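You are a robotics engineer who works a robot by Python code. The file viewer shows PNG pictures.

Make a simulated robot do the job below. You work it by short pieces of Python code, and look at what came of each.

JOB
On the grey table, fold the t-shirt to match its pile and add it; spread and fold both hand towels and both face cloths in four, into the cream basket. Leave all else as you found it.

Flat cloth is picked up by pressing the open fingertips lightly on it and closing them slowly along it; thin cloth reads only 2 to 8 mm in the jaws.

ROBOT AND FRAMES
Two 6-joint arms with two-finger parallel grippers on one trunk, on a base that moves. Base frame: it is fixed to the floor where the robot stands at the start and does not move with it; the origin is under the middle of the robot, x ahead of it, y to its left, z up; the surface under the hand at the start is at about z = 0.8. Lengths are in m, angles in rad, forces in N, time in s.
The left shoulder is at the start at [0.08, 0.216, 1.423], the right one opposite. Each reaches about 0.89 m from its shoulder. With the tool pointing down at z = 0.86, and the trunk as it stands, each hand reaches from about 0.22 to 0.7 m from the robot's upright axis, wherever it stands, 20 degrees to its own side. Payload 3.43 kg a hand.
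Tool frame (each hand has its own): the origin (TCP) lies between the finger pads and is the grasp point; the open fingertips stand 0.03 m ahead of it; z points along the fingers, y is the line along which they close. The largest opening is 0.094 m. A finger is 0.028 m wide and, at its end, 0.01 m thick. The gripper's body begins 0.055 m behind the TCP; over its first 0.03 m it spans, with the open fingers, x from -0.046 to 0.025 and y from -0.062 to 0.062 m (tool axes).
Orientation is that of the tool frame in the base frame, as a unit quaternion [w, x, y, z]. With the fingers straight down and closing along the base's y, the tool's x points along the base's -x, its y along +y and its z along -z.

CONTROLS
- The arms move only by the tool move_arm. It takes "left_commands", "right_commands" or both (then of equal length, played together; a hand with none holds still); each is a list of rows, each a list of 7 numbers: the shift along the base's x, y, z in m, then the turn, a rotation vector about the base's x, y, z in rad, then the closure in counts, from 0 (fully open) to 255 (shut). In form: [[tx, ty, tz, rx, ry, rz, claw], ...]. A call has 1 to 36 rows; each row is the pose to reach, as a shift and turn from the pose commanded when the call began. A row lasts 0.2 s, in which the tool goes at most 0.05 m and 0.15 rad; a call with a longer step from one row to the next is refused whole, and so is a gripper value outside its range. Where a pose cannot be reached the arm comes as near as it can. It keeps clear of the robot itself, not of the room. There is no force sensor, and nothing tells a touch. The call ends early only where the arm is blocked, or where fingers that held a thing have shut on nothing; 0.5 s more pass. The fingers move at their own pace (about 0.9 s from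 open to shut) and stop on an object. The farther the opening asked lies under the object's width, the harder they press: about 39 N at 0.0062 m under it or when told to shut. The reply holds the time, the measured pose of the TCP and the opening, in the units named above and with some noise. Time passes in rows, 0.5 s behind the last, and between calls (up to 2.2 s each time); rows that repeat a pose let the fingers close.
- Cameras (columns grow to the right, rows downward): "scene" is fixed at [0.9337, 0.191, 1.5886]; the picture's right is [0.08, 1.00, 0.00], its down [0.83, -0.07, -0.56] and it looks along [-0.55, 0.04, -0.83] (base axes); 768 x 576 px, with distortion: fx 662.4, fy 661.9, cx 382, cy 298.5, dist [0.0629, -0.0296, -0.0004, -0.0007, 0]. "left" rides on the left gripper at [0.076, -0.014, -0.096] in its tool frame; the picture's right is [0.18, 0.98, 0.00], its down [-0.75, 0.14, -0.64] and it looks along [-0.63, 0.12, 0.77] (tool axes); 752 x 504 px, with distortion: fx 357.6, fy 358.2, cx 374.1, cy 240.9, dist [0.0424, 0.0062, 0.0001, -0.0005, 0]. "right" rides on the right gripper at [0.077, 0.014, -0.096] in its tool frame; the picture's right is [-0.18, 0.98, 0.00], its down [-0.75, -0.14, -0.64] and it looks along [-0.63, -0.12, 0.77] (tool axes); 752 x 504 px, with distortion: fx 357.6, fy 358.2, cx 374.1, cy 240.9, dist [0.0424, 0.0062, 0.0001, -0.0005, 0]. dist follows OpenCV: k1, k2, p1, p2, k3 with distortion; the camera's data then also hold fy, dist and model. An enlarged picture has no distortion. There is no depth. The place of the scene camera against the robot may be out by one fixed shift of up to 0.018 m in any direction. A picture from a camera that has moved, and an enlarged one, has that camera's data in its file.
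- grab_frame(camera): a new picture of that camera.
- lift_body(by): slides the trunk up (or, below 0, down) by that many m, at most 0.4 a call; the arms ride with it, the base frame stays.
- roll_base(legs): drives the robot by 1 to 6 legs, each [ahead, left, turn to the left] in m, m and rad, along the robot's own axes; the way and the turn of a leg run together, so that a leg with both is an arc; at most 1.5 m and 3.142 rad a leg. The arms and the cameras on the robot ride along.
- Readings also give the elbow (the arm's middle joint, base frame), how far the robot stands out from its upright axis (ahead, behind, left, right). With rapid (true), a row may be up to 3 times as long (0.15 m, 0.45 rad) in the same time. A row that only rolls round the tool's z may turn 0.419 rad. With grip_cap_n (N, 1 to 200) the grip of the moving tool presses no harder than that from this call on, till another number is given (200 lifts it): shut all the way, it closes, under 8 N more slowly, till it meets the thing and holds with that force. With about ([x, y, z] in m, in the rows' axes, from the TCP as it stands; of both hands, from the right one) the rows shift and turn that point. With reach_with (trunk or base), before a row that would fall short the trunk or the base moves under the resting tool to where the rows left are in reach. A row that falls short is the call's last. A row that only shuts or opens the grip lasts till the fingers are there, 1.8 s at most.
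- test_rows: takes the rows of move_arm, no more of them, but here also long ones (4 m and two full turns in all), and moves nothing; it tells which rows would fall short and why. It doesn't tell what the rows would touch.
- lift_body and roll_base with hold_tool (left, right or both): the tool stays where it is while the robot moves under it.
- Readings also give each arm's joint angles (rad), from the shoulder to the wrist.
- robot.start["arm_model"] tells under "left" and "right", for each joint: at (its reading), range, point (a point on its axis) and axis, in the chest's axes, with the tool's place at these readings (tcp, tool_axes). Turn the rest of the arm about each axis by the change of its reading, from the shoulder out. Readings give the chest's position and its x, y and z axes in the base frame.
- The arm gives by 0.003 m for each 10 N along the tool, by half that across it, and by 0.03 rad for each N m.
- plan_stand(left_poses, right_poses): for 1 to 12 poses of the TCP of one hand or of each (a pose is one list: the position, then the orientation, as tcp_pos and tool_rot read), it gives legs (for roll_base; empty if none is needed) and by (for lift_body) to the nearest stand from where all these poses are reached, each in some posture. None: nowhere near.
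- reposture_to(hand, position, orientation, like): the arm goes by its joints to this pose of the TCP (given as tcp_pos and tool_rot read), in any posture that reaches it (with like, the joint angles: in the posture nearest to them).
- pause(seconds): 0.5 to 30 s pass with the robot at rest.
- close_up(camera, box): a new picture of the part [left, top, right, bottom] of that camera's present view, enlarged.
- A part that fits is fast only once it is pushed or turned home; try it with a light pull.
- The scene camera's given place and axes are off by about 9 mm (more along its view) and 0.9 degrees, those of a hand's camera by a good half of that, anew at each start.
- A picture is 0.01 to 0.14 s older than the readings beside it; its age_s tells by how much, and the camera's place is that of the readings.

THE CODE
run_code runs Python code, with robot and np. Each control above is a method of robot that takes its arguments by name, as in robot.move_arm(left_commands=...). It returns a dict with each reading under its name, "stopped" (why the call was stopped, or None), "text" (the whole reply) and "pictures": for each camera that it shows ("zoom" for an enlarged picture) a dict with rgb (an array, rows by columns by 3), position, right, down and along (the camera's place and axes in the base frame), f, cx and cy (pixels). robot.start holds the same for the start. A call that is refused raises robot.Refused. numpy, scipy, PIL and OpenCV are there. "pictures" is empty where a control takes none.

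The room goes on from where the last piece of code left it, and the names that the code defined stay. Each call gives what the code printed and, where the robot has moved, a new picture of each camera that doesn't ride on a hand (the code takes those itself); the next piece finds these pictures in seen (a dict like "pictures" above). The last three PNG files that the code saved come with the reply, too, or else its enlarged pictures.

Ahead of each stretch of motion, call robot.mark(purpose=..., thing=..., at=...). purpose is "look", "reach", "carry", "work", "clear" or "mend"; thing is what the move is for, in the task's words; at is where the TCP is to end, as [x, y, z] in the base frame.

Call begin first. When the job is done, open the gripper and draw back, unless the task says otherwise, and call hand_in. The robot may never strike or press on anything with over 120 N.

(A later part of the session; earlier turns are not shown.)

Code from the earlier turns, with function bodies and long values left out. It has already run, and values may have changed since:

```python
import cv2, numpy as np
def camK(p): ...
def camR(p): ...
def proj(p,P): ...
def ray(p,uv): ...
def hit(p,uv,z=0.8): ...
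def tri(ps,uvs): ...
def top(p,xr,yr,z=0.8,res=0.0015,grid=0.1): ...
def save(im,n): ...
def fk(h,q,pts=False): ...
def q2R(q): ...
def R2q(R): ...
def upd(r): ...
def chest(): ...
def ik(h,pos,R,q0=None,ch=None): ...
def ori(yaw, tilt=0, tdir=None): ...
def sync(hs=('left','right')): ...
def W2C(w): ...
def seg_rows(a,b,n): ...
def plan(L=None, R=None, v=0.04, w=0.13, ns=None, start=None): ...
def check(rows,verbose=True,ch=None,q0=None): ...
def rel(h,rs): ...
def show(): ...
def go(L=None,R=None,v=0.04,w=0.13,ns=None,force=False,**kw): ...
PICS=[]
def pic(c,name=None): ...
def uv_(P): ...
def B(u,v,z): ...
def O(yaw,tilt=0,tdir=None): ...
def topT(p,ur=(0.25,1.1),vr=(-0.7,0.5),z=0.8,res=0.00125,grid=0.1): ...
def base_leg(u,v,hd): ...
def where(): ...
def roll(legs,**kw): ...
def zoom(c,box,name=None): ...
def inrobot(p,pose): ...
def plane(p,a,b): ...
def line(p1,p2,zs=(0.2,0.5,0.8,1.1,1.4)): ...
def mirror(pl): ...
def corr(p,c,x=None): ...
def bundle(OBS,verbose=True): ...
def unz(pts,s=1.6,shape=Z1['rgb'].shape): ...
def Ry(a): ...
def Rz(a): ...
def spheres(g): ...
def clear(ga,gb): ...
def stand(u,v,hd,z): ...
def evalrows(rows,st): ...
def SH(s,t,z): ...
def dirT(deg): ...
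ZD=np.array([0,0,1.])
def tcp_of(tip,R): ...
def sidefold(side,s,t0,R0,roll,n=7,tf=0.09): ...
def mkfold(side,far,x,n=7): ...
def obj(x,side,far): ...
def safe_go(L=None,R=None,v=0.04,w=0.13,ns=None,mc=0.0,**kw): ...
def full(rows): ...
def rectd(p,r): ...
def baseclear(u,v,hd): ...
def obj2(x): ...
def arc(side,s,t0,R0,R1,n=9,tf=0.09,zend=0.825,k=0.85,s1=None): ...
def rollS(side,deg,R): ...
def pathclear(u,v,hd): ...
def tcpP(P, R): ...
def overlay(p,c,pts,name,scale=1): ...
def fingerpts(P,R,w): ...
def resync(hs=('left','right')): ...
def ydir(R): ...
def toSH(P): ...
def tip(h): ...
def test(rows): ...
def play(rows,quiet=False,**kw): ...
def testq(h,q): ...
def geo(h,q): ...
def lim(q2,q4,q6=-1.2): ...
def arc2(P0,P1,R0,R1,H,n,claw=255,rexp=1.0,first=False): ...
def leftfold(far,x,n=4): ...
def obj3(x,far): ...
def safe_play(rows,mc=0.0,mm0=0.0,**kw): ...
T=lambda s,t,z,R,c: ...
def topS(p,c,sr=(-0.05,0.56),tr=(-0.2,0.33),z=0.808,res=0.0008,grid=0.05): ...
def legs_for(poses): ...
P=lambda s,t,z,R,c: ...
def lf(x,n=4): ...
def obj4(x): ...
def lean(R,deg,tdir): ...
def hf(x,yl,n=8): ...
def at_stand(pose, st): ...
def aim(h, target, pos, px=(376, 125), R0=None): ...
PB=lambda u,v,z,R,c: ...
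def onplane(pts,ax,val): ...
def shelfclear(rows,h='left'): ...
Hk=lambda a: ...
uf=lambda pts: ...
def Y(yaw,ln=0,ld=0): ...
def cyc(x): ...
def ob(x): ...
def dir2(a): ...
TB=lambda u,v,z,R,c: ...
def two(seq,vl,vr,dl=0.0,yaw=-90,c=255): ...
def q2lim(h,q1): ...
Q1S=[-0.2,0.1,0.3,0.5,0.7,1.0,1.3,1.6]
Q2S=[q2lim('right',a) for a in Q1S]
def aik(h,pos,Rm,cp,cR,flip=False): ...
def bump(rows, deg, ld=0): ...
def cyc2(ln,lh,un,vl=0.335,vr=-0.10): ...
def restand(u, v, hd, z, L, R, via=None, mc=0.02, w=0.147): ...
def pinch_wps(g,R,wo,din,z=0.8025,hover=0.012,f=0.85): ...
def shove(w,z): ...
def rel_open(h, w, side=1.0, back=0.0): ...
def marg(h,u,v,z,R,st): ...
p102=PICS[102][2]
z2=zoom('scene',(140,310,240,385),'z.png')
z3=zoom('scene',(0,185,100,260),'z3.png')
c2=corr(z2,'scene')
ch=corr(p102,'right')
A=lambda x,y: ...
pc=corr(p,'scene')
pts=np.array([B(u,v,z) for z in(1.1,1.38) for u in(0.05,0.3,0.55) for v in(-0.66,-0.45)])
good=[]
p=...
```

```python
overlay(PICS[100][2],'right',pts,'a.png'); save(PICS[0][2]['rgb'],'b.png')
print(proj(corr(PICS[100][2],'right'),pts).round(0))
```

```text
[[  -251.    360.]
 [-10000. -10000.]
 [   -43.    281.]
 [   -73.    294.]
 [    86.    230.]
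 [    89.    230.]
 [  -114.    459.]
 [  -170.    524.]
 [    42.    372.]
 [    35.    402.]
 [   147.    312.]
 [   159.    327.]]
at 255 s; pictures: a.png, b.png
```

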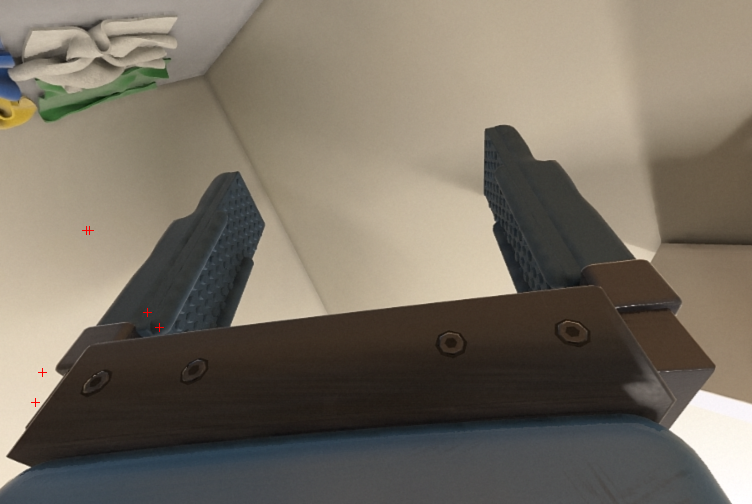

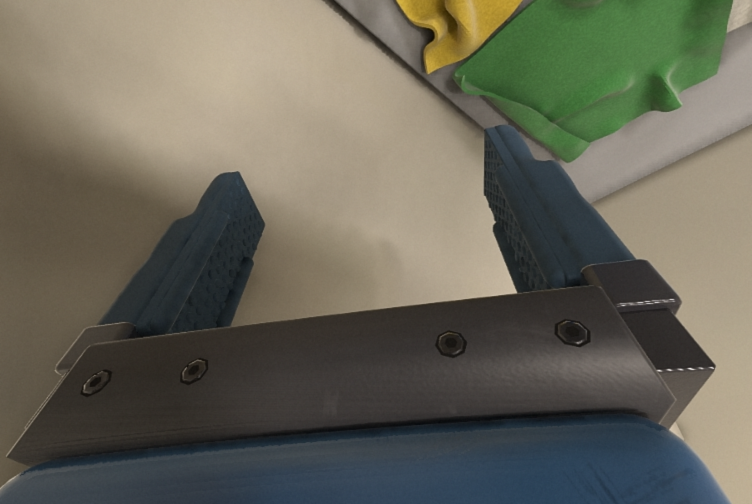

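```python
robot.mark(purpose='clear',thing='blue hand towel',at=tcp_of(B(0.70,0.02,0.90),Y(-35,15)).tolist())
L=[rel_open('left',0.04),(rel_open('left',0.04,back=0.02)[0]+ZD*0.03,None,None),TB(0.68,0.33,0.94,Y(-78,38),W2C(0.045)),TB(0.60,0.33,0.97,Y(-65,36),W2C(0.045))]
R=[rel_open('right',0.04),(rel_open('right',0.04,back=0.02)[0]+ZD*0.03,None,None),TB(0.72,-0.06,0.90,Y(-65,30),W2C(0.055)),TB(0.70,0.02,0.90,Y(-35,14),W2C(0.06))]
safe_go(L=L,R=R,v=[0.01,0.02,0.045,0.045],w=0.147,ns=[4,0,0,0])
p=pic('scene'); pc=corr(p,'scene'); save(topT(pc,(0.55,0.9),(-0.2,0.45),0.808,res=0.0008),'t.png')
pl=pic('left'); pr=pic('right')
save(np.vstack([pl['rgb'],pr['rgb']]),'l.png')
```

```text
margin 0.13 clear 0.200 rows 16 every row is in reach
  left [0.1784 0.645  0.9939] err [-0.0001 -0.0001 -0.0004] w 0.0441 q [0.012, -0.061, 0.0, 2.438, 0.007, -1.745, -1.141]
  right [0.4759 0.5036 0.9284] err [ 0.0002 -0.0004 -0.0007] w 0.0585 q [-0.272, 0.38, 0.0, 1.726, -0.068, -1.873, 0.859]
  t 258.7 chest [0.0063, 0.1634, 1.3202] base [0.0073, 0.1641, 0.786]
at 259 s; pictures: scene, t.png, l.png
```

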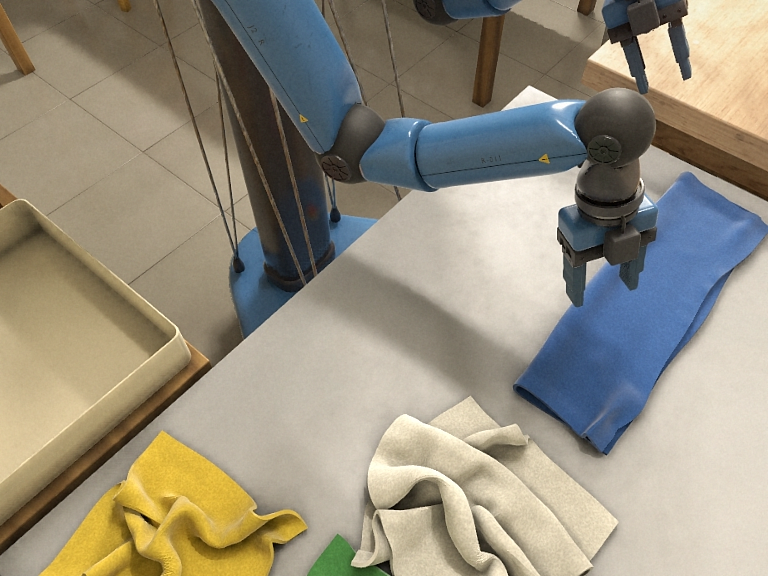

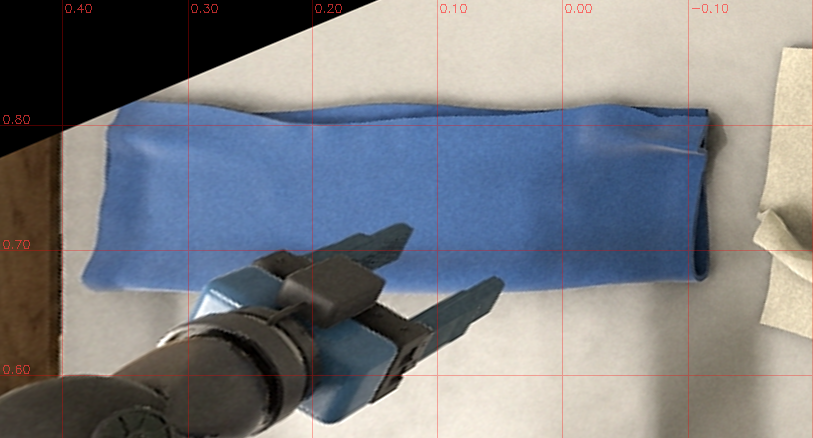

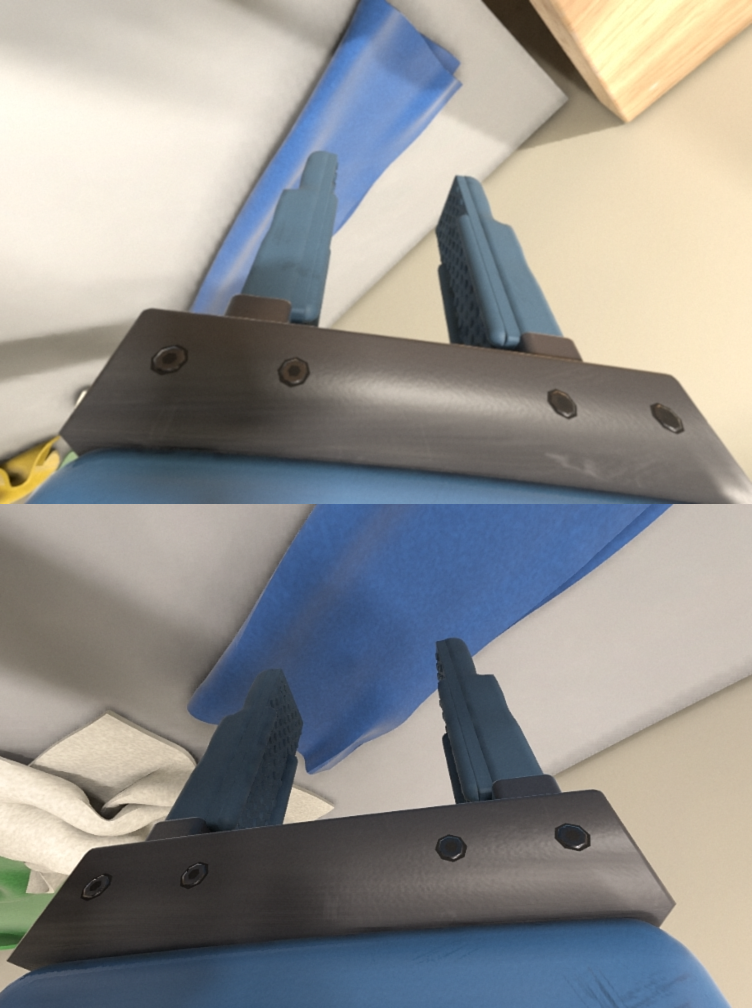

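```python
g=(0.7405,0.127); R0=Y(0.5)
robot.mark(purpose='reach',thing='blue hand towel',at=tcp_of(B(*g,0.8055),R0).tolist())
c=W2C(0.06)
R=[PB(0.73,0.10,0.86,Y(-8,3),c),PB(*g,0.822,R0,c),PB(*g,0.8055,R0,c),(None,None,255),(None,None,255)]
safe_go(R=R,v=[0.04,0.025,0.006,1,1],w=0.147,ns=[0,0,0,9,2])
z=zoom('scene',(500,150,768,460),'z.png'); pr=pic('right','r.png')
```

```text
margin 0.13 clear 0.169 rows 20 every row is in reach
  left [0.1778 0.6447 0.9939] err [-0.0007 -0.0004 -0.0004] w 0.0441 q [0.014, -0.061, 0.0, 2.436, 0.009, -1.745, -1.143]
  right [0.4341 0.6135 0.8385] err [0.0003 0.0001 0.003 ] w 0.009 q [-0.405, 0.731, 0.0, 0.855, -0.002, -1.58, 0.398]
  t 266.7 chest [0.0057, 0.1624, 1.3202] base [0.0073, 0.164, 0.786]
at 267 s; pictures: scene, z.png, r.png
```

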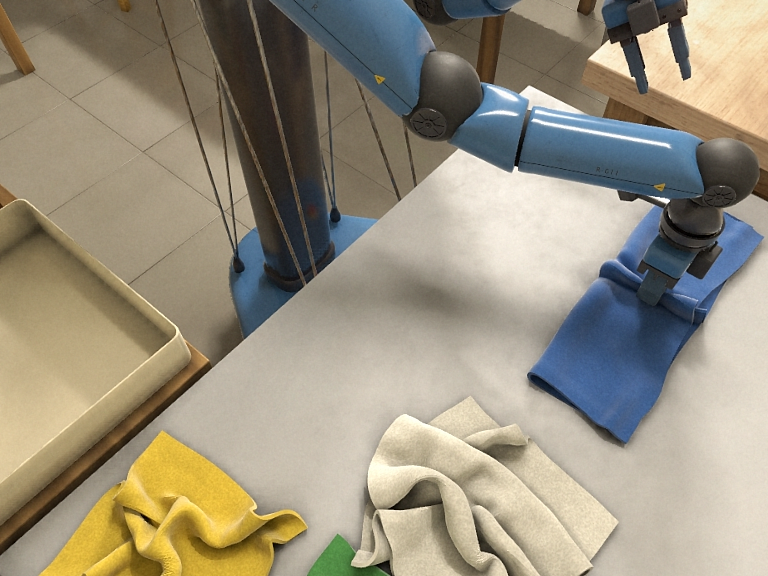

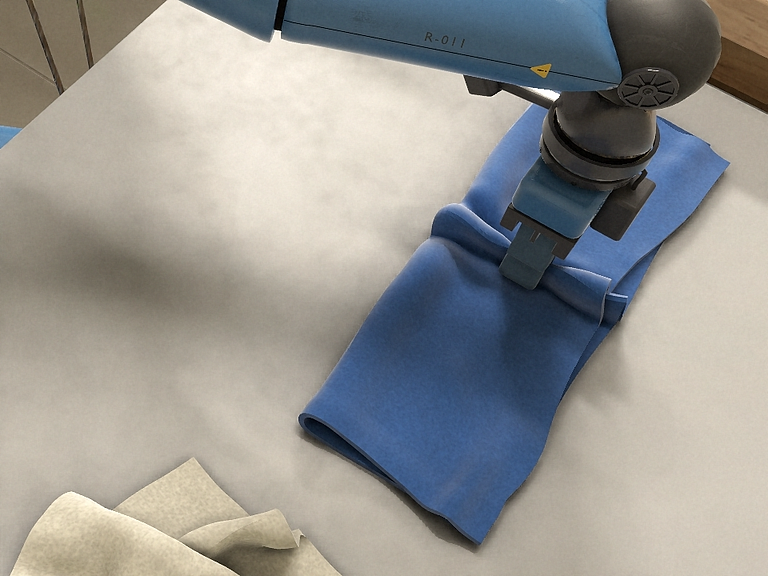

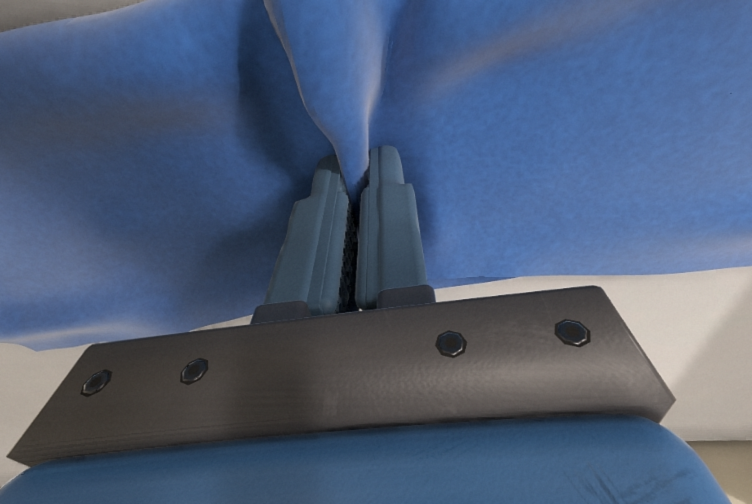

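```python
robot.mark(purpose='work',thing='blue hand towel',at=tcp_of(B(0.7405,0.127,1.07),R0).tolist())
for zt in(1.44,1.47,1.5):
    st=stand(0.12,0.11,0,zt)
    print(zt,[round(marg('right',u,v,z,Y(0,l,d),st),2) for u,v,z,l,d in((0.74,0.127,1.07,0,0),(0.74,-0.1,1.11,12,-30),(0.64,-0.38,1.12,22,-65),(0.42,-0.55,1.12,40,-85),(0.237,-0.615,1.10,55,-90),(0.237,-0.615,1.03,55,-90),(0.237,-0.5,0.92,38,-90),(0.237,-0.40,0.83,25,-90),(0.066,-0.615,1.05,55,-90),(0.066,-0.40,0.83,25,-90))])
r=robot.lift_body(by=0.15); upd(r); sync()
safe_go(R=[TB(0.7405,0.127,1.07,R0,255)],v=0.025)
z=zoom('scene',(500,100,768,460),'z.png'); pr=pic('right'); pl=pic('left'); save(np.vstack([pl['rgb'],pr['rgb']]),'l.png')
```

```text
1.44 [np.float64(0.02), np.float64(-0.09), np.float64(-0.05), np.float64(0.26), np.float64(-0.09), np.float64(-0.17), np.float64(-0.39), np.float64(-0.53), np.float64(-0.1), np.float64(-0.42)]
1.47 [np.float64(0.09), np.float64(-0.02), np.float64(0.03), np.float64(0.3), np.float64(-0.13), np.float64(-0.19), np.float64(-0.39), np.float64(-0.51), np.float64(-0.11), np.float64(-0.41)]
1.5 [np.float64(0.17), np.float64(0.05), np.float64(0.11), np.float64(0.26), np.float64(-0.16), np.float64(-0.2), np.float64(-0.38), np.float64(-0.49), np.float64(-0.13), np.float64(-0.39)]
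margin 0.09 clear 0.161 rows 5 every row is in reach
  left [0.1786 0.6453 1.1436] err [-0.0002 -0.0002  0.0005] w 0.0441 q [0.012, -0.059, 0.0, 2.436, 0.009, -1.747, -1.143]
  right [0.4338 0.6125 1.1012] err [-0.     -0.0009  0.0012] w 0.009 q [-0.405, 0.757, 0.0, 1.162, -0.003, -1.92, 0.396]
  t 270.8 chest [0.0064, 0.1633, 1.4701] base [0.0073, 0.164, 0.786]
at 271 s; pictures: scene, z.png, l.png
```

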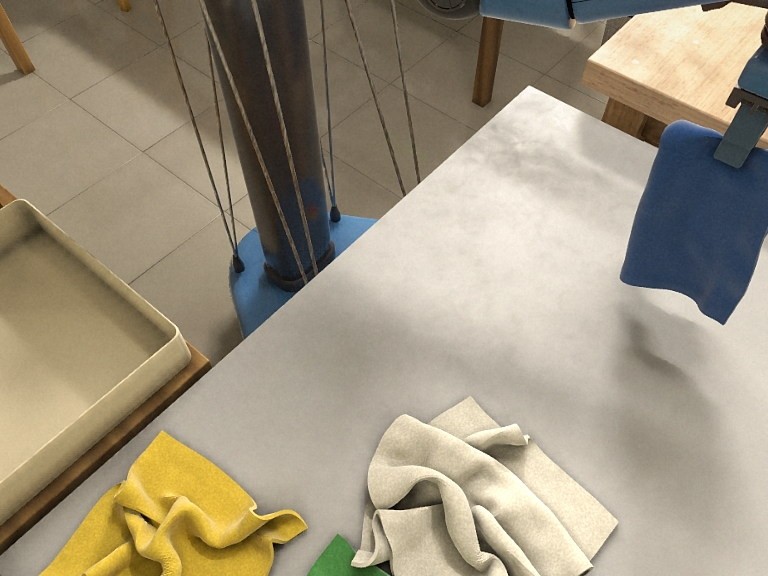

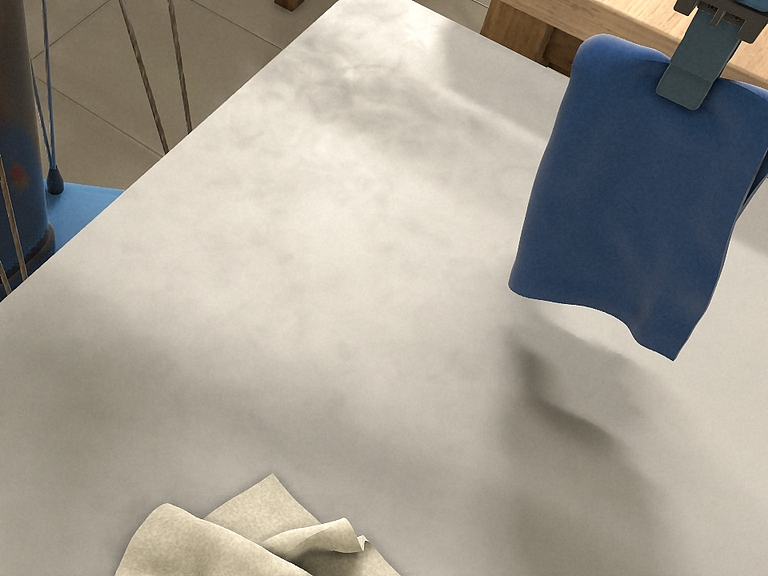

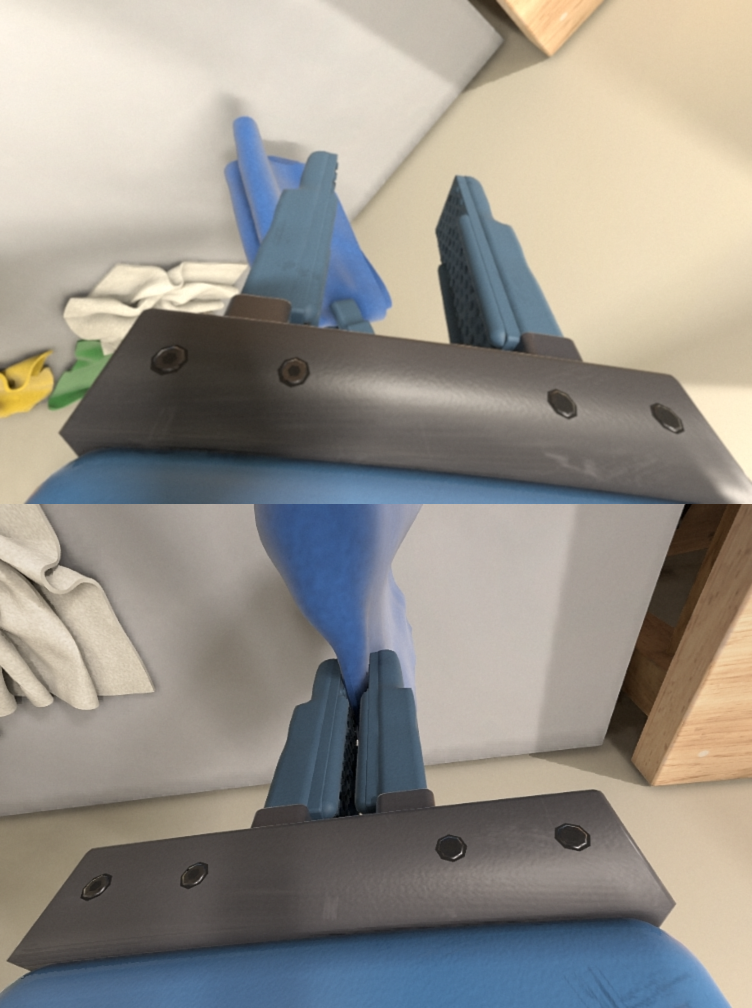

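```python
zl=zoom('left',(180,90,420,340),'z.png')
lay=lambda uc:[(uc,-0.615,1.10,55,-90),(uc,-0.615,1.03,55,-90),(uc,-0.5,0.92,38,-90),(uc,-0.40,0.83,25,-90)]
res=[]
for u in(0.0,0.04,0.08,0.12):
  for v in(0.04,0.11,0.18):
    for hd in(0,-9,-20,-30,-45,-60):
        bc=baseclear(u,v,hd)
        if bc<0.005: continue
        st=stand(u,v,hd,1.47)
        m1=min(marg('right',a,b,z,Y(0,l,d),st) for a,b,z,l,d in lay(0.237)); m2=min(marg('right',a,b,z,Y(0,l,d),st) for a,b,z,l,d in lay(0.066))
        res.append((u,v,hd,round(bc,3),round(m1,2),round(m2,2)))
for r_ in res: print(r_)
q,m,g=aik('right',tcp_of(B(0.237,-0.40,0.83),Y(0,25,-90)),Y(0,25,-90).as_matrix(),*chest()); print(q,m)
print([j['range'] for j in robot.start['arm_model']['right']['joints']] if 'joints' in robot.start['arm_model']['right'] else robot.start['arm_model']['right']); print(Q1S,Q2S)
```

```text
(0.0, 0.04, 0, np.float64(0.05), np.float64(-0.15), np.float64(-0.7))
(0.0, 0.04, -9, np.float64(0.035), np.float64(0.02), np.float64(-0.68))
(0.0, 0.04, -20, np.float64(0.024), np.float64(0.35), np.float64(-0.35))
(0.0, 0.04, -30, np.float64(0.02), np.float64(0.57), np.float64(-0.11))
(0.0, 0.04, -45, np.float64(0.028), np.float64(0.61), np.float64(0.39))
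(0.0, 0.04, -60, np.float64(0.05), np.float64(0.21), np.float64(0.55))
(0.0, 0.11, 0, np.float64(0.12), np.float64(-0.11), np.float64(-0.52))
(0.0, 0.11, -9, np.float64(0.105), np.float64(0.05), np.float64(-0.54))
(0.0, 0.11, -20, np.float64(0.094), np.float64(0.33), np.float64(-0.26))
(0.0, 0.11, -30, np.float64(0.09), np.float64(0.7), np.float64(-0.07))
(0.0, 0.11, -45, np.float64(0.098), np.float64(0.69), np.float64(0.51))
(0.0, 0.11, -60, np.float64(0.12), np.float64(0.31), np.float64(0.71))
(0.0, 0.18, 0, np.float64(0.135), np.float64(-0.02), np.float64(-0.33))
(0.0, 0.18, -9, np.float64(0.107), np.float64(0.13), np.float64(-0.36))
(0.0, 0.18, -20, np.float64(0.078), np.float64(0.34), np.float64(-0.12))
(0.0, 0.18, -30, np.float64(0.061), np.float64(0.7), np.float64(0.05))
(0.0, 0.18, -45, np.float64(0.062), np.float64(0.72), np.float64(0.53))
(0.0, 0.18, -60, np.float64(0.092), np.float64(0.43), np.float64(0.86))
(0.04, 0.04, 0, np.float64(0.05), np.float64(-0.29), np.float64(-0.68))
(0.04, 0.04, -9, np.float64(0.035), np.float64(-0.11), np.float64(-0.73))
(0.04, 0.04, -20, np.float64(0.024), np.float64(0.18), np.float64(-0.52))
(0.04, 0.04, -30, np.float64(0.02), np.float64(0.48), np.float64(-0.28))
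(0.04, 0.04, -45, np.float64(0.028), np.float64(0.64), np.float64(0.3))
(0.04, 0.04, -60, np.float64(0.05), np.float64(0.35), np.float64(0.48))
(0.04, 0.11, 0, np.float64(0.098), np.float64(-0.24), np.float64(-0.5))
(0.04, 0.11, -9, np.float64(0.075), np.float64(-0.07), np.float64(-0.54))
(0.04, 0.11, -20, np.float64(0.058), np.float64(0.17), np.float64(-0.4))
(0.04, 0.11, -30, np.float64(0.057), np.float64(0.54), np.float64(-0.18))
(0.04, 0.11, -45, np.float64(0.08), np.float64(0.74), np.float64(0.31))
(0.04, 0.11, -60, np.float64(0.12), np.float64(0.41), np.float64(0.64))
(0.04, 0.18, 0, np.float64(0.095), np.float64(-0.16), np.float64(-0.32))
(0.04, 0.18, -9, np.float64(0.067), np.float64(0.02), np.float64(-0.36))
(0.04, 0.18, -20, np.float64(0.038), np.float64(0.21), np.float64(-0.24))
(0.04, 0.18, -30, np.float64(0.023), np.float64(0.53), np.float64(-0.04))
(0.04, 0.18, -45, np.float64(0.029), np.float64(0.84), np.float64(0.34))
(0.04, 0.18, -60, np.float64(0.065), np.float64(0.48), np.float64(0.8))
(0.08, 0.04, 0, np.float64(0.05), np.float64(-0.45), np.float64(-0.62))
(0.08, 0.04, -9, np.float64(0.035), np.float64(-0.25), np.float64(-0.69))
(0.08, 0.04, -20, np.float64(0.024), np.float64(0.0), np.float64(-0.74))
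(0.08, 0.04, -30, np.float64(0.02), np.float64(0.37), np.float64(-0.44))
(0.08, 0.04, -45, np.float64(0.028), np.float64(0.56), np.float64(0.05))
(0.08, 0.04, -60, np.float64(0.05), np.float64(0.49), np.float64(0.43))
(0.08, 0.11, 0, np.float64(0.059), np.float64(-0.4), np.float64(-0.46))
(0.08, 0.11, -9, np.float64(0.037), np.float64(-0.19), np.float64(-0.52))
(0.08, 0.11, -20, np.float64(0.024), np.float64(0.01), np.float64(-0.56))
(0.08, 0.11, -30, np.float64(0.028), np.float64(0.35), np.float64(-0.29))
(0.08, 0.11, -45, np.float64(0.059), np.float64(0.73), np.float64(0.08))
(0.08, 0.11, -60, np.float64(0.086), np.float64(0.55), np.float64(0.58))
(0.08, 0.18, 0, np.float64(0.055), np.float64(-0.29), np.float64(-0.29))
(0.08, 0.18, -9, np.float64(0.027), np.float64(-0.08), np.float64(-0.34))
(0.08, 0.18, -60, np.float64(0.044), np.float64(0.56), np.float64(0.74))
(0.12, 0.04, 0, np.float64(0.05), np.float64(-0.68), np.float64(-0.55))
(0.12, 0.04, -9, np.float64(0.035), np.float64(-0.4), np.float64(-0.63))
(0.12, 0.04, -20, np.float64(0.024), np.float64(-0.15), np.float64(-0.71))
(0.12, 0.04, -30, np.float64(0.02), np.float64(0.18), np.float64(-0.64))
(0.12, 0.04, -45, np.float64(0.028), np.float64(0.47), np.float64(-0.22))
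(0.12, 0.04, -60, np.float64(0.046), np.float64(0.57), np.float64(0.37))
(0.12, 0.11, 0, np.float64(0.02), np.float64(-0.51), np.float64(-0.41))
(0.12, 0.11, -45, np.float64(0.045), np.float64(0.65), np.float64(-0.1))
(0.12, 0.11, -60, np.float64(0.046), np.float64(0.69), np.float64(0.48))
(0.12, 0.18, 0, np.float64(0.015), np.float64(-0.33), np.float64(-0.25))
(0.12, 0.18, -60, np.float64(0.03), np.float64(0.7), np.float64(0.56))
[ 1.3834 -0.4087  0.      1.8426 -0.0934 -1.0064 -1.3501] -0.5086960555781787
{'at': [-0.36408, 0.13806, 0.0, 1.73224, 0.0, -1.86995, 0.3646], 'range': [[-1.8675, 1.8675], [-1.15192, 2.16421], [0.0, 0.0], [0.03491, 2.56563], [-2.86234, 2.86234], [-2.00713, 2.00713], [-3.00197, 3.00197]], 'point': [[0.0797, -0.2157, 0.1021], [0.0797, -0.2157, 0.0002], [0.0937, -0.2104, -0.1075], [0.1606, -0.1849, -0.3537], [0.2616, -0.1464, -0.359], [0.4543, -0.073, -0.2953], [0.4544, -0.073, -0.3653]], 'axis': [[0.0002, 0.0001, -1.0], [0.356, -0.9345, 0.0], [0.0, 0.0, 0.0], [0.356, -0.9345, 0.0], [0.8928, 0.3402, 0.2953], [0.356, -0.9345, 0.0], [0.0006, 0.0002, -1.0]], 'slides': [False, False, False, False, False, False, False], 'tcp': [0.4545, -0.0729, -0.5003], 'tool_axes': [[-1.0, 0.0005, -0.0006], [0.0005, 1.0, 0.0002], [0.0006, 0.0002, -1.0]]}
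[-0.2, 0.1, 0.3, 0.5, 0.7, 1.0, 1.3, 1.6] [-0.80625, -0.80625, -0.55625, -0.321875, -0.24375000000000002, -0.11875000000000002, 0.1, 0.1]
at 273 s; pictures: z.png
```

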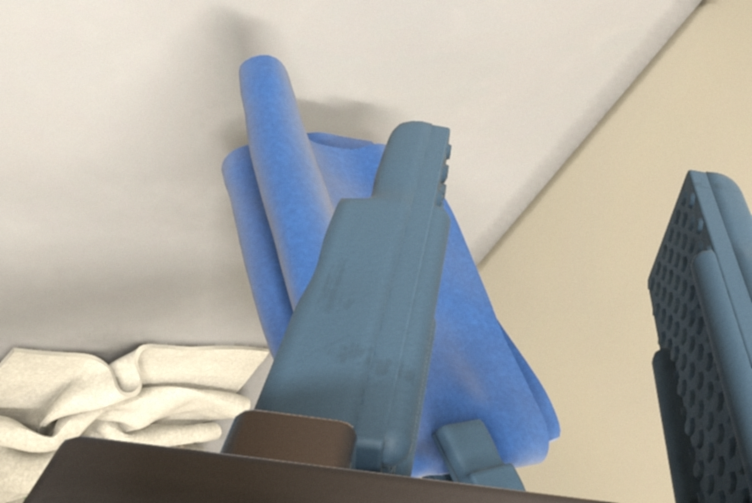

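```python
for poses in([(0.04,0.11,-45)],[(0.03,0.10,-45)],[(0.02,0.10,-48)],[(0.07,0.11,-12),(0.04,0.11,-45)]):
    legs,m=legs_for(poses); st=stand(*poses[-1],1.50)
    print(poses,np.round(legs,3).tolist(),round(m,3),[round(float(marg('right',a,b,z,Y(-180,l,d),st)),2) for a,b,z,l,d in lay(0.066)])
```

```text
[(0.04, 0.11, -45)] [[-0.075, -0.032, -0.786]] 0.016 [0.42, 0.38, 0.31, 0.34]
[(0.03, 0.1, -45)] [[-0.081, -0.046, -0.786]] 0.018 [0.45, 0.41, 0.36, 0.41]
[(0.02, 0.1, -48)] [[-0.09, -0.052, -0.838]] 0.018 [0.61, 0.57, 0.53, 0.55]
[(0.07, 0.11, -12), (0.04, 0.11, -45)] [[-0.05, -0.006, -0.21], [-0.027, -0.015, -0.576]] 0.021 [0.42, 0.38, 0.31, 0.34]
at 273 s; pictures: none, as the robot has not moved
```

```python
robot.mark(purpose='carry',thing='blue hand towel',at=tcp_of(B(0.066,-0.40,0.83),Y(-180,25,-90)).tolist())
r=robot.lift_body(by=0.03); upd(r); sync()
legs,m=legs_for([(0.03,0.10,-45)]); r=roll(legs)
print(uv_(tip('right')),uv_(tip('left')))
R=[TB(0.38,-0.42,1.115,Y(-105,14,-60),255),TB(0.26,-0.49,1.125,Y(-160,32,-80),255)]
safe_go(R=R,v=0.03,w=0.147)
pr=pic('right','r.png'); z=zoom('scene',(0,100,400,500),'z.png')
```

```text
stopped None
base uv [0.0298 0.1006 1.5001] hd -45.04583661383199 out [0.67, 0.4, 0.35, 0.38] L [ 0.5114 -0.0718  1.1732] R [ 0.4796 -0.3272  1.1307]
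[[ 0.4795 -0.3273  1.1007]] [[ 0.5239 -0.0844  1.149 ]]
margin 0.07 clear 0.165 rows 15 every row is in reach
  left [0.4123 0.3095 1.1735] err [-0.0001 -0.0013  0.0003] w 0.0441 q [0.014, -0.061, 0.0, 2.436, 0.009, -1.745, -1.143]
  right [ 0.5171 -0.1552  1.1507] err [-0.0002 -0.0017  0.0003] w 0.0086 q [-0.082, 0.255, 0.0, 1.979, -0.354, -1.773, 1.932]
  t 280.4 chest [-0.0503, 0.0906, 1.5001] base [-0.0508, 0.09, -0.001]
at 281 s; pictures: scene, r.png, z.png
```

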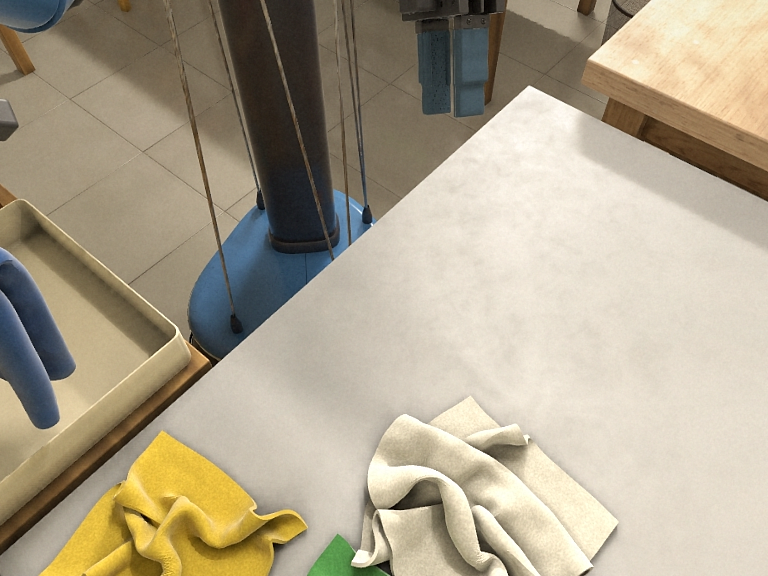

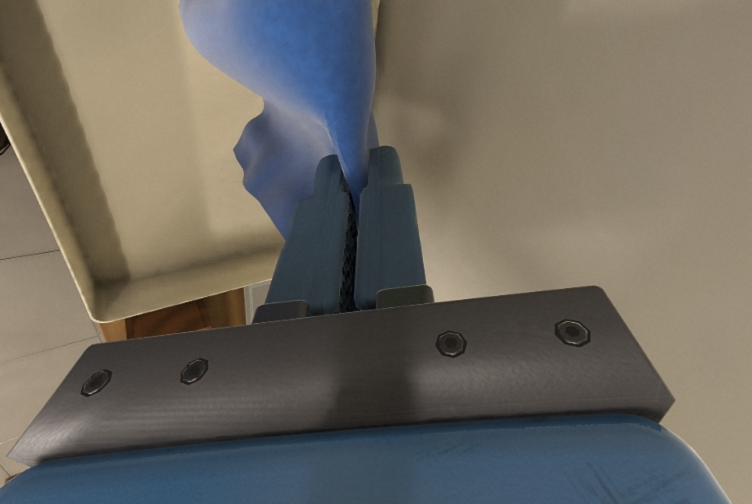

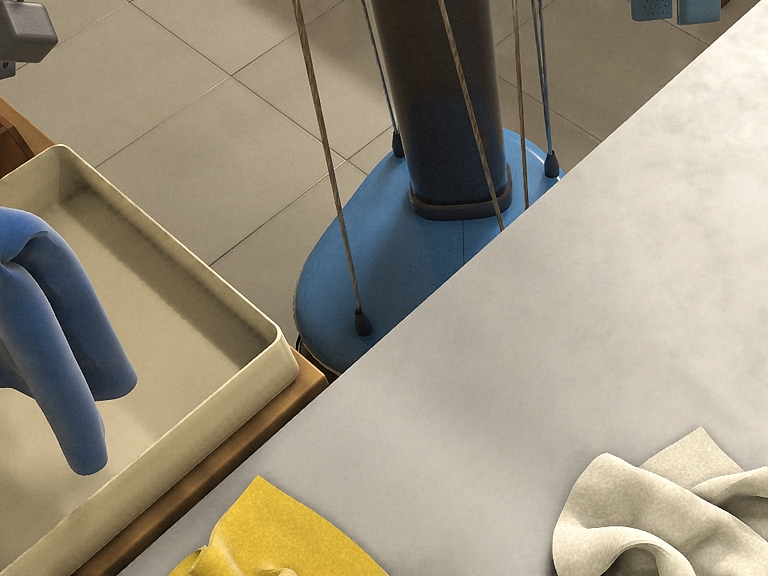

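```python
zc=corr(z,'scene'); rc=corr(pr,'right')
print(uv_(hit(zc,[(130,388),(92,470),(20,390)],0.905)).round(3))
print(uv_(hit(rc,[(235,150),(243,185),(262,110)],0.905)).round(3))
save(topT(rc,(-0.1,0.4),(-0.72,-0.28),0.87,res=0.0007,grid=0.05),'t.png')
```

```text
[[ 0.294 -0.469  0.905]
 [ 0.331 -0.529  0.905]
 [ 0.229 -0.526  0.905]]
[[ 0.182 -0.493  0.905]
 [ 0.146 -0.497  0.905]
 [ 0.218 -0.519  0.905]]
at 281 s; pictures: t.png
```

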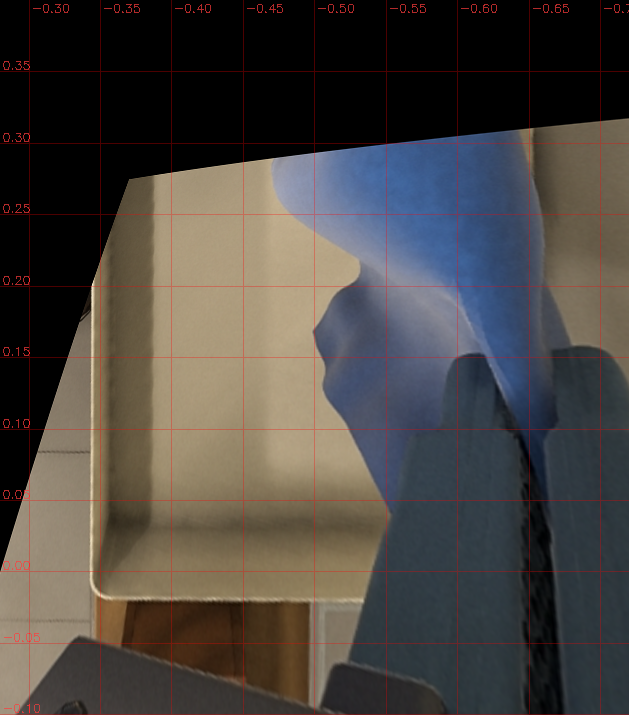

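```python
uc=0.068
YB=lambda l:Y(-180,l,-90)
R=[TB(0.11,-0.565,1.12,YB(40),255),TB(uc,-0.58,1.10,YB(42),255),TB(uc,-0.612,1.045,YB(45),255),TB(uc,-0.585,1.012,YB(43),255),TB(uc,-0.52,0.945,YB(37),255)]
safe_go(R=R,v=[0.035,0.02,0.018,0.016,0.02],w=0.147)
pr=pic('right','r.png'); z=zoom('scene',(0,150,260,450),'z.png')
save(topT(corr(pr,'right'),(-0.1,0.35),(-0.72,-0.28),0.815,res=0.0007,grid=0.05),'t.png')
```

```text
margin 0.13 clear 0.317 rows 20 every row is in reach
  left [0.412  0.31   1.1736] err [-0.0004 -0.0008  0.0004] w 0.0441 q [0.014, -0.061, 0.0, 2.436, 0.009, -1.745, -1.143]
  right [ 0.4025 -0.3076  0.9692] err [-0.0005 -0.0008  0.0002] w 0.0086 q [0.323, -0.154, 0.0, 1.827, -0.305, -1.096, 2.087]
  t 287.5 chest [-0.0507, 0.0912, 1.5001] base [-0.0508, 0.09, -0.003]
at 288 s; pictures: scene, r.png, z.png, t.png
```

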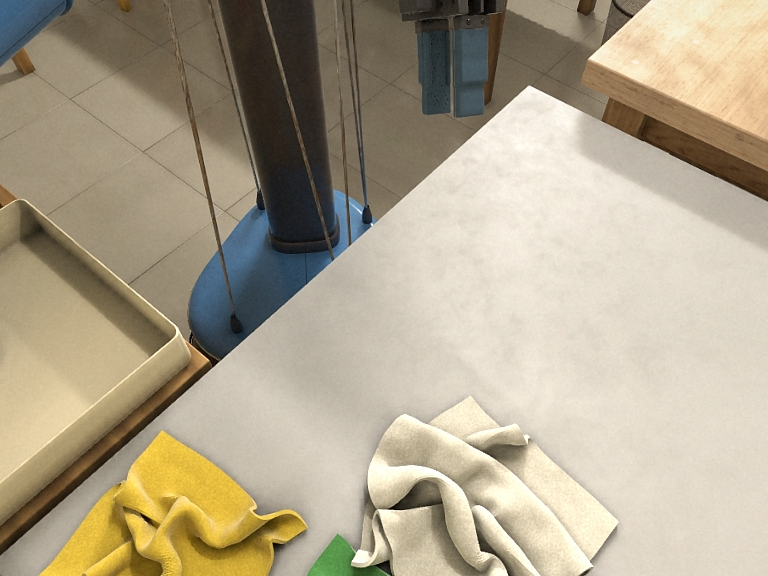

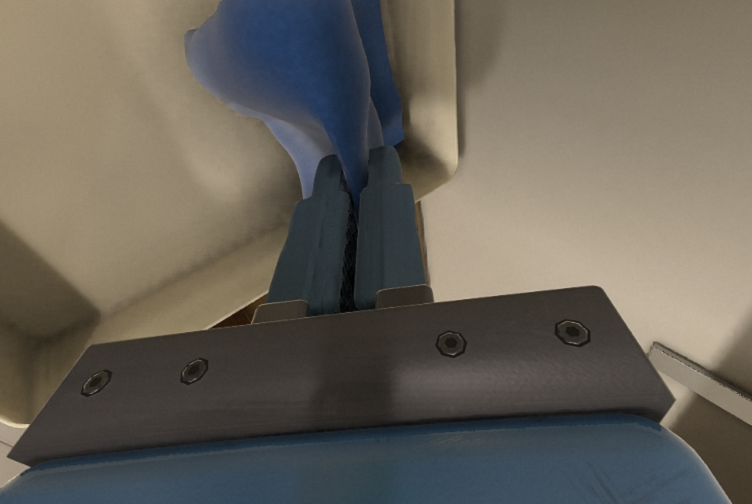

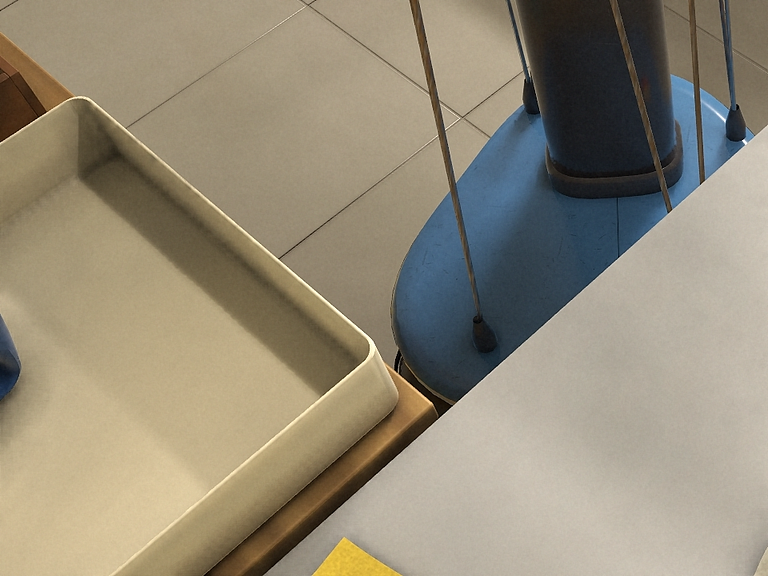

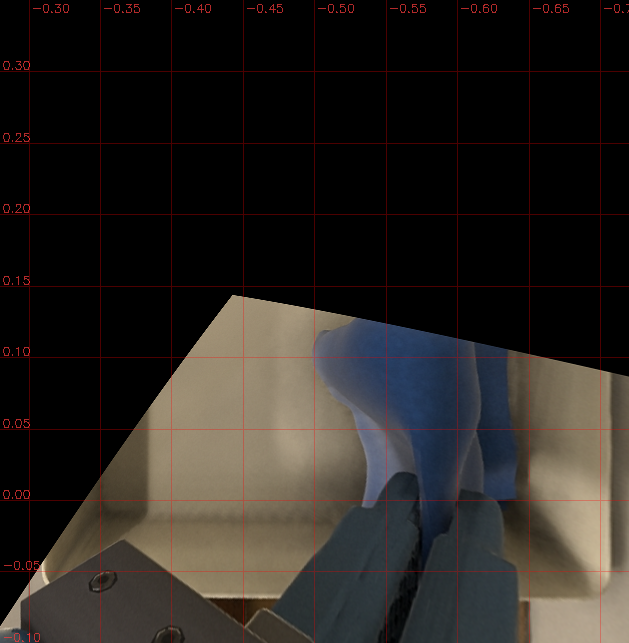

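```python
z=zoom('scene',(0,270,80,340),'z.png'); z4=zoom('right',(140,0,420,190),'z4.png')
zc=corr(z,'scene'); 
for zz in(0.81,0.85,0.9): print(zz,uv_(hit(corr(pr,'right'),[(186,35),(186,55),(225,0)],zz)).round(3).tolist())
```

```text
0.81 [[0.117, -0.505, 0.81], [0.108, -0.501, 0.81], [0.127, -0.533, 0.81]]
0.85 [[0.121, -0.497, 0.85], [0.114, -0.493, 0.85], [0.13, -0.521, 0.85]]
0.9 [[0.126, -0.487, 0.9], [0.121, -0.484, 0.9], [0.133, -0.505, 0.9]]
at 288 s; pictures: z.png, z4.png
```

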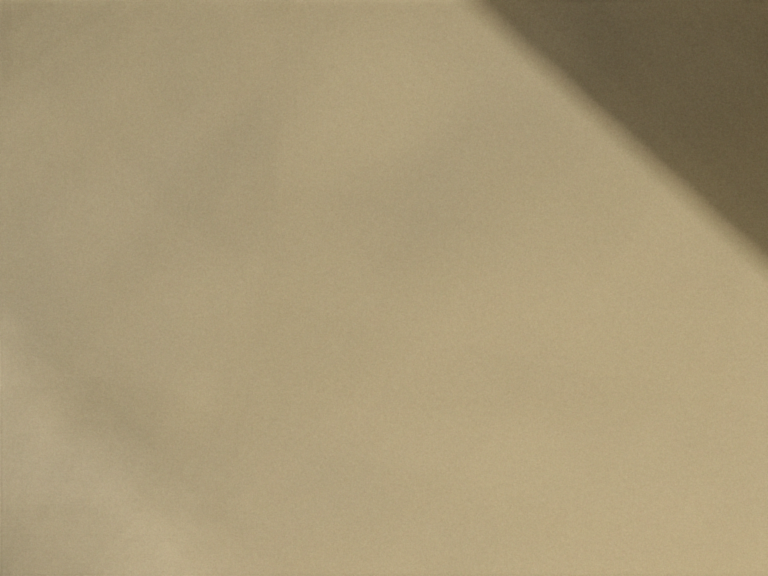

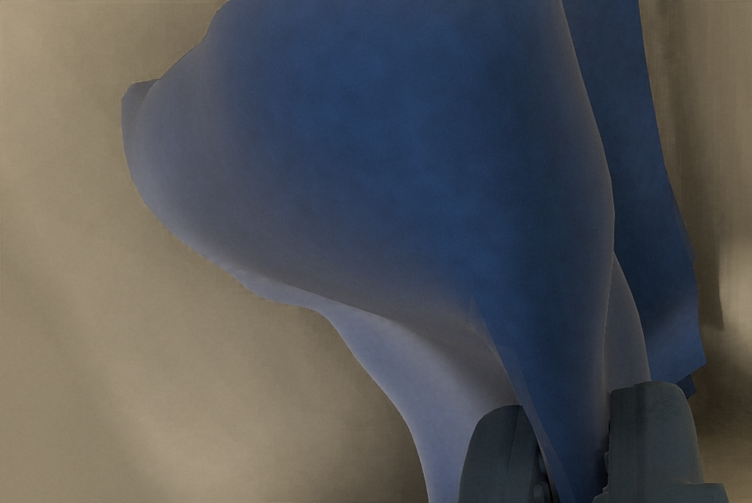

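```python
R=[TB(uc,-0.46,0.895,YB(31),255),TB(uc,-0.422,0.858,YB(27),255),TB(uc,-0.407,0.836,YB(25),255)]
safe_go(R=R,v=[0.02,0.018,0.012],w=0.147)
pr=pic('right','r.png'); z=zoom('scene',(0,150,260,450),'z.png')
save(topT(corr(pr,'right'),(-0.1,0.25),(-0.72,-0.28),0.825,res=0.0007,grid=0.05),'t.png')
```

```text
margin 0.13 clear 0.314 rows 10 every row is in reach
  left [0.4122 0.3098 1.1735] err [-0.0002 -0.001   0.0003] w 0.0441 q [0.014, -0.061, 0.0, 2.436, 0.009, -1.745, -1.143]
  right [ 0.326  -0.2319  0.8627] err [-0.0009 -0.0012 -0.0005] w 0.0082 q [0.192, -0.284, 0.0, 1.674, -0.278, -1.038, 2.264]
  t 290.2 chest [-0.0504, 0.091, 1.5001] base [-0.0508, 0.09, -0.003]
at 290 s; pictures: scene, r.png, z.png, t.png
```

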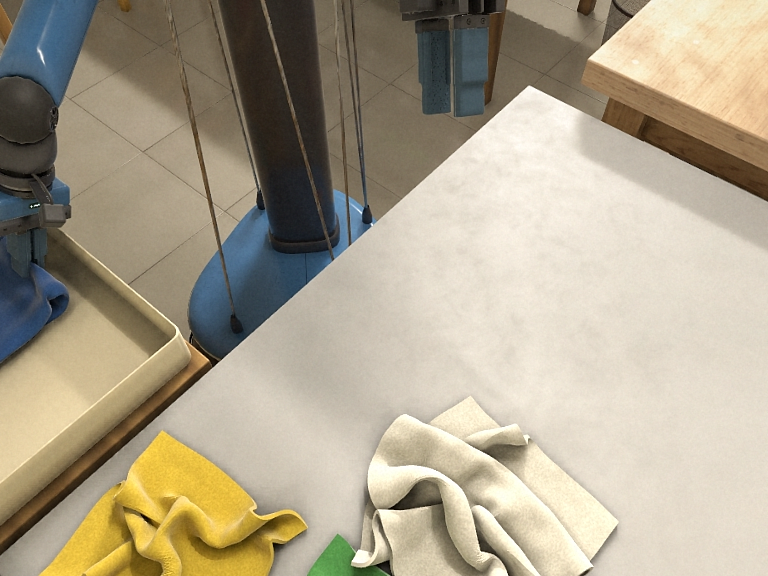

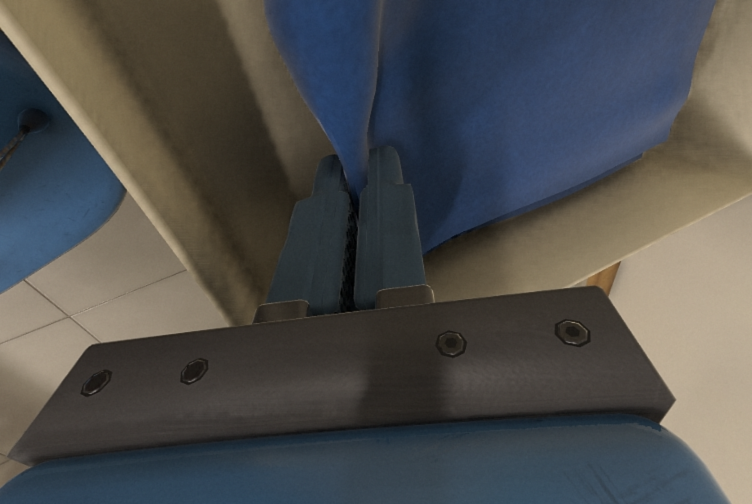

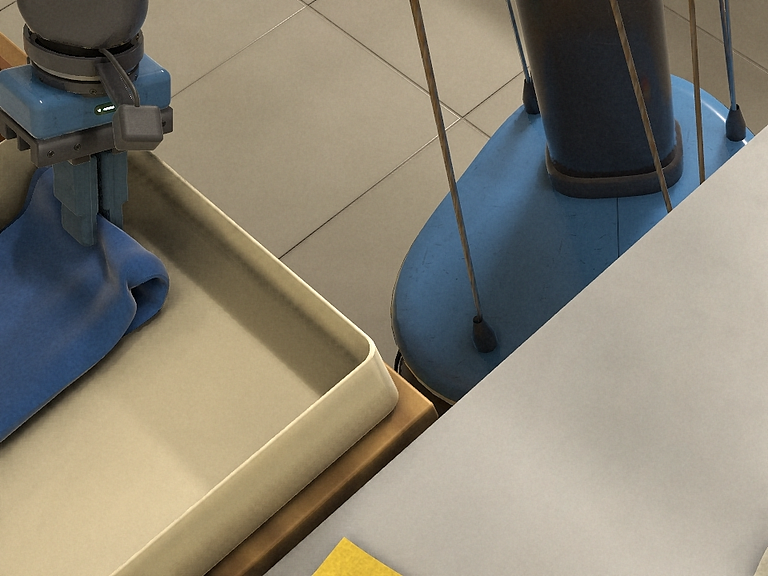

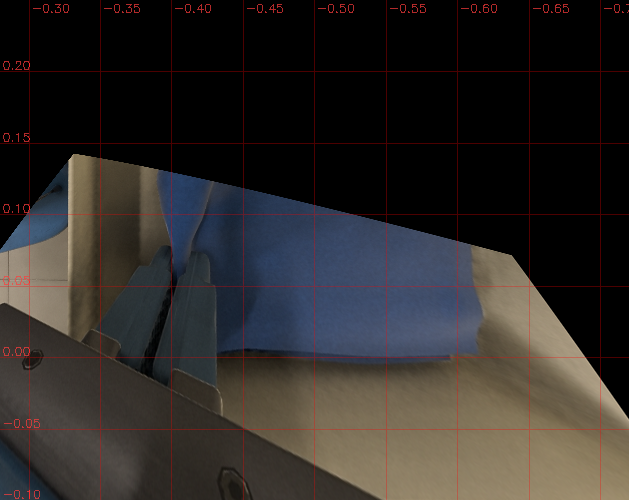

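```python
robot.mark(purpose='clear',thing='blue hand towel',at=tcp_of(B(0.14,-0.46,1.0),Y(-170,18,-80)).tolist())
po=rel_open('right',0.034,side=0.5)
R=[po,(po[0]+ZD*0.035,None,None),TB(0.08,-0.43,0.92,YB(20),W2C(0.04)),TB(0.14,-0.47,1.0,Y(-172,14,-80),W2C(0.045))]
safe_go(R=R,v=[0.01,0.018,0.03,0.04],ns=[4,0,0,0])
pr=pic('right','r.png'); z=zoom('scene',(0,150,260,450),'z.png')
save(topT(corr(pr,'right'),(-0.1,0.25),(-0.72,-0.28),0.825,res=0.0007,grid=0.05),'t.png')
```

```text
margin 0.13 clear 0.315 rows 11 every row is in reach
  left [0.413  0.3097 1.1731] err [ 0.0006 -0.0011 -0.0001] w 0.0441 q [0.014, -0.061, 0.0, 2.436, 0.009, -1.745, -1.143]
  right [ 0.4262 -0.2296  1.0295] err [ 0.0008 -0.0004  0.0004] w 0.0449 q [0.211, 0.052, 0.0, 1.915, -0.094, -1.738, 1.979]
  t 293.0 chest [-0.0494, 0.0909, 1.5001] base [-0.0508, 0.09, -0.003]
at 293 s; pictures: scene, r.png, z.png, t.png
```

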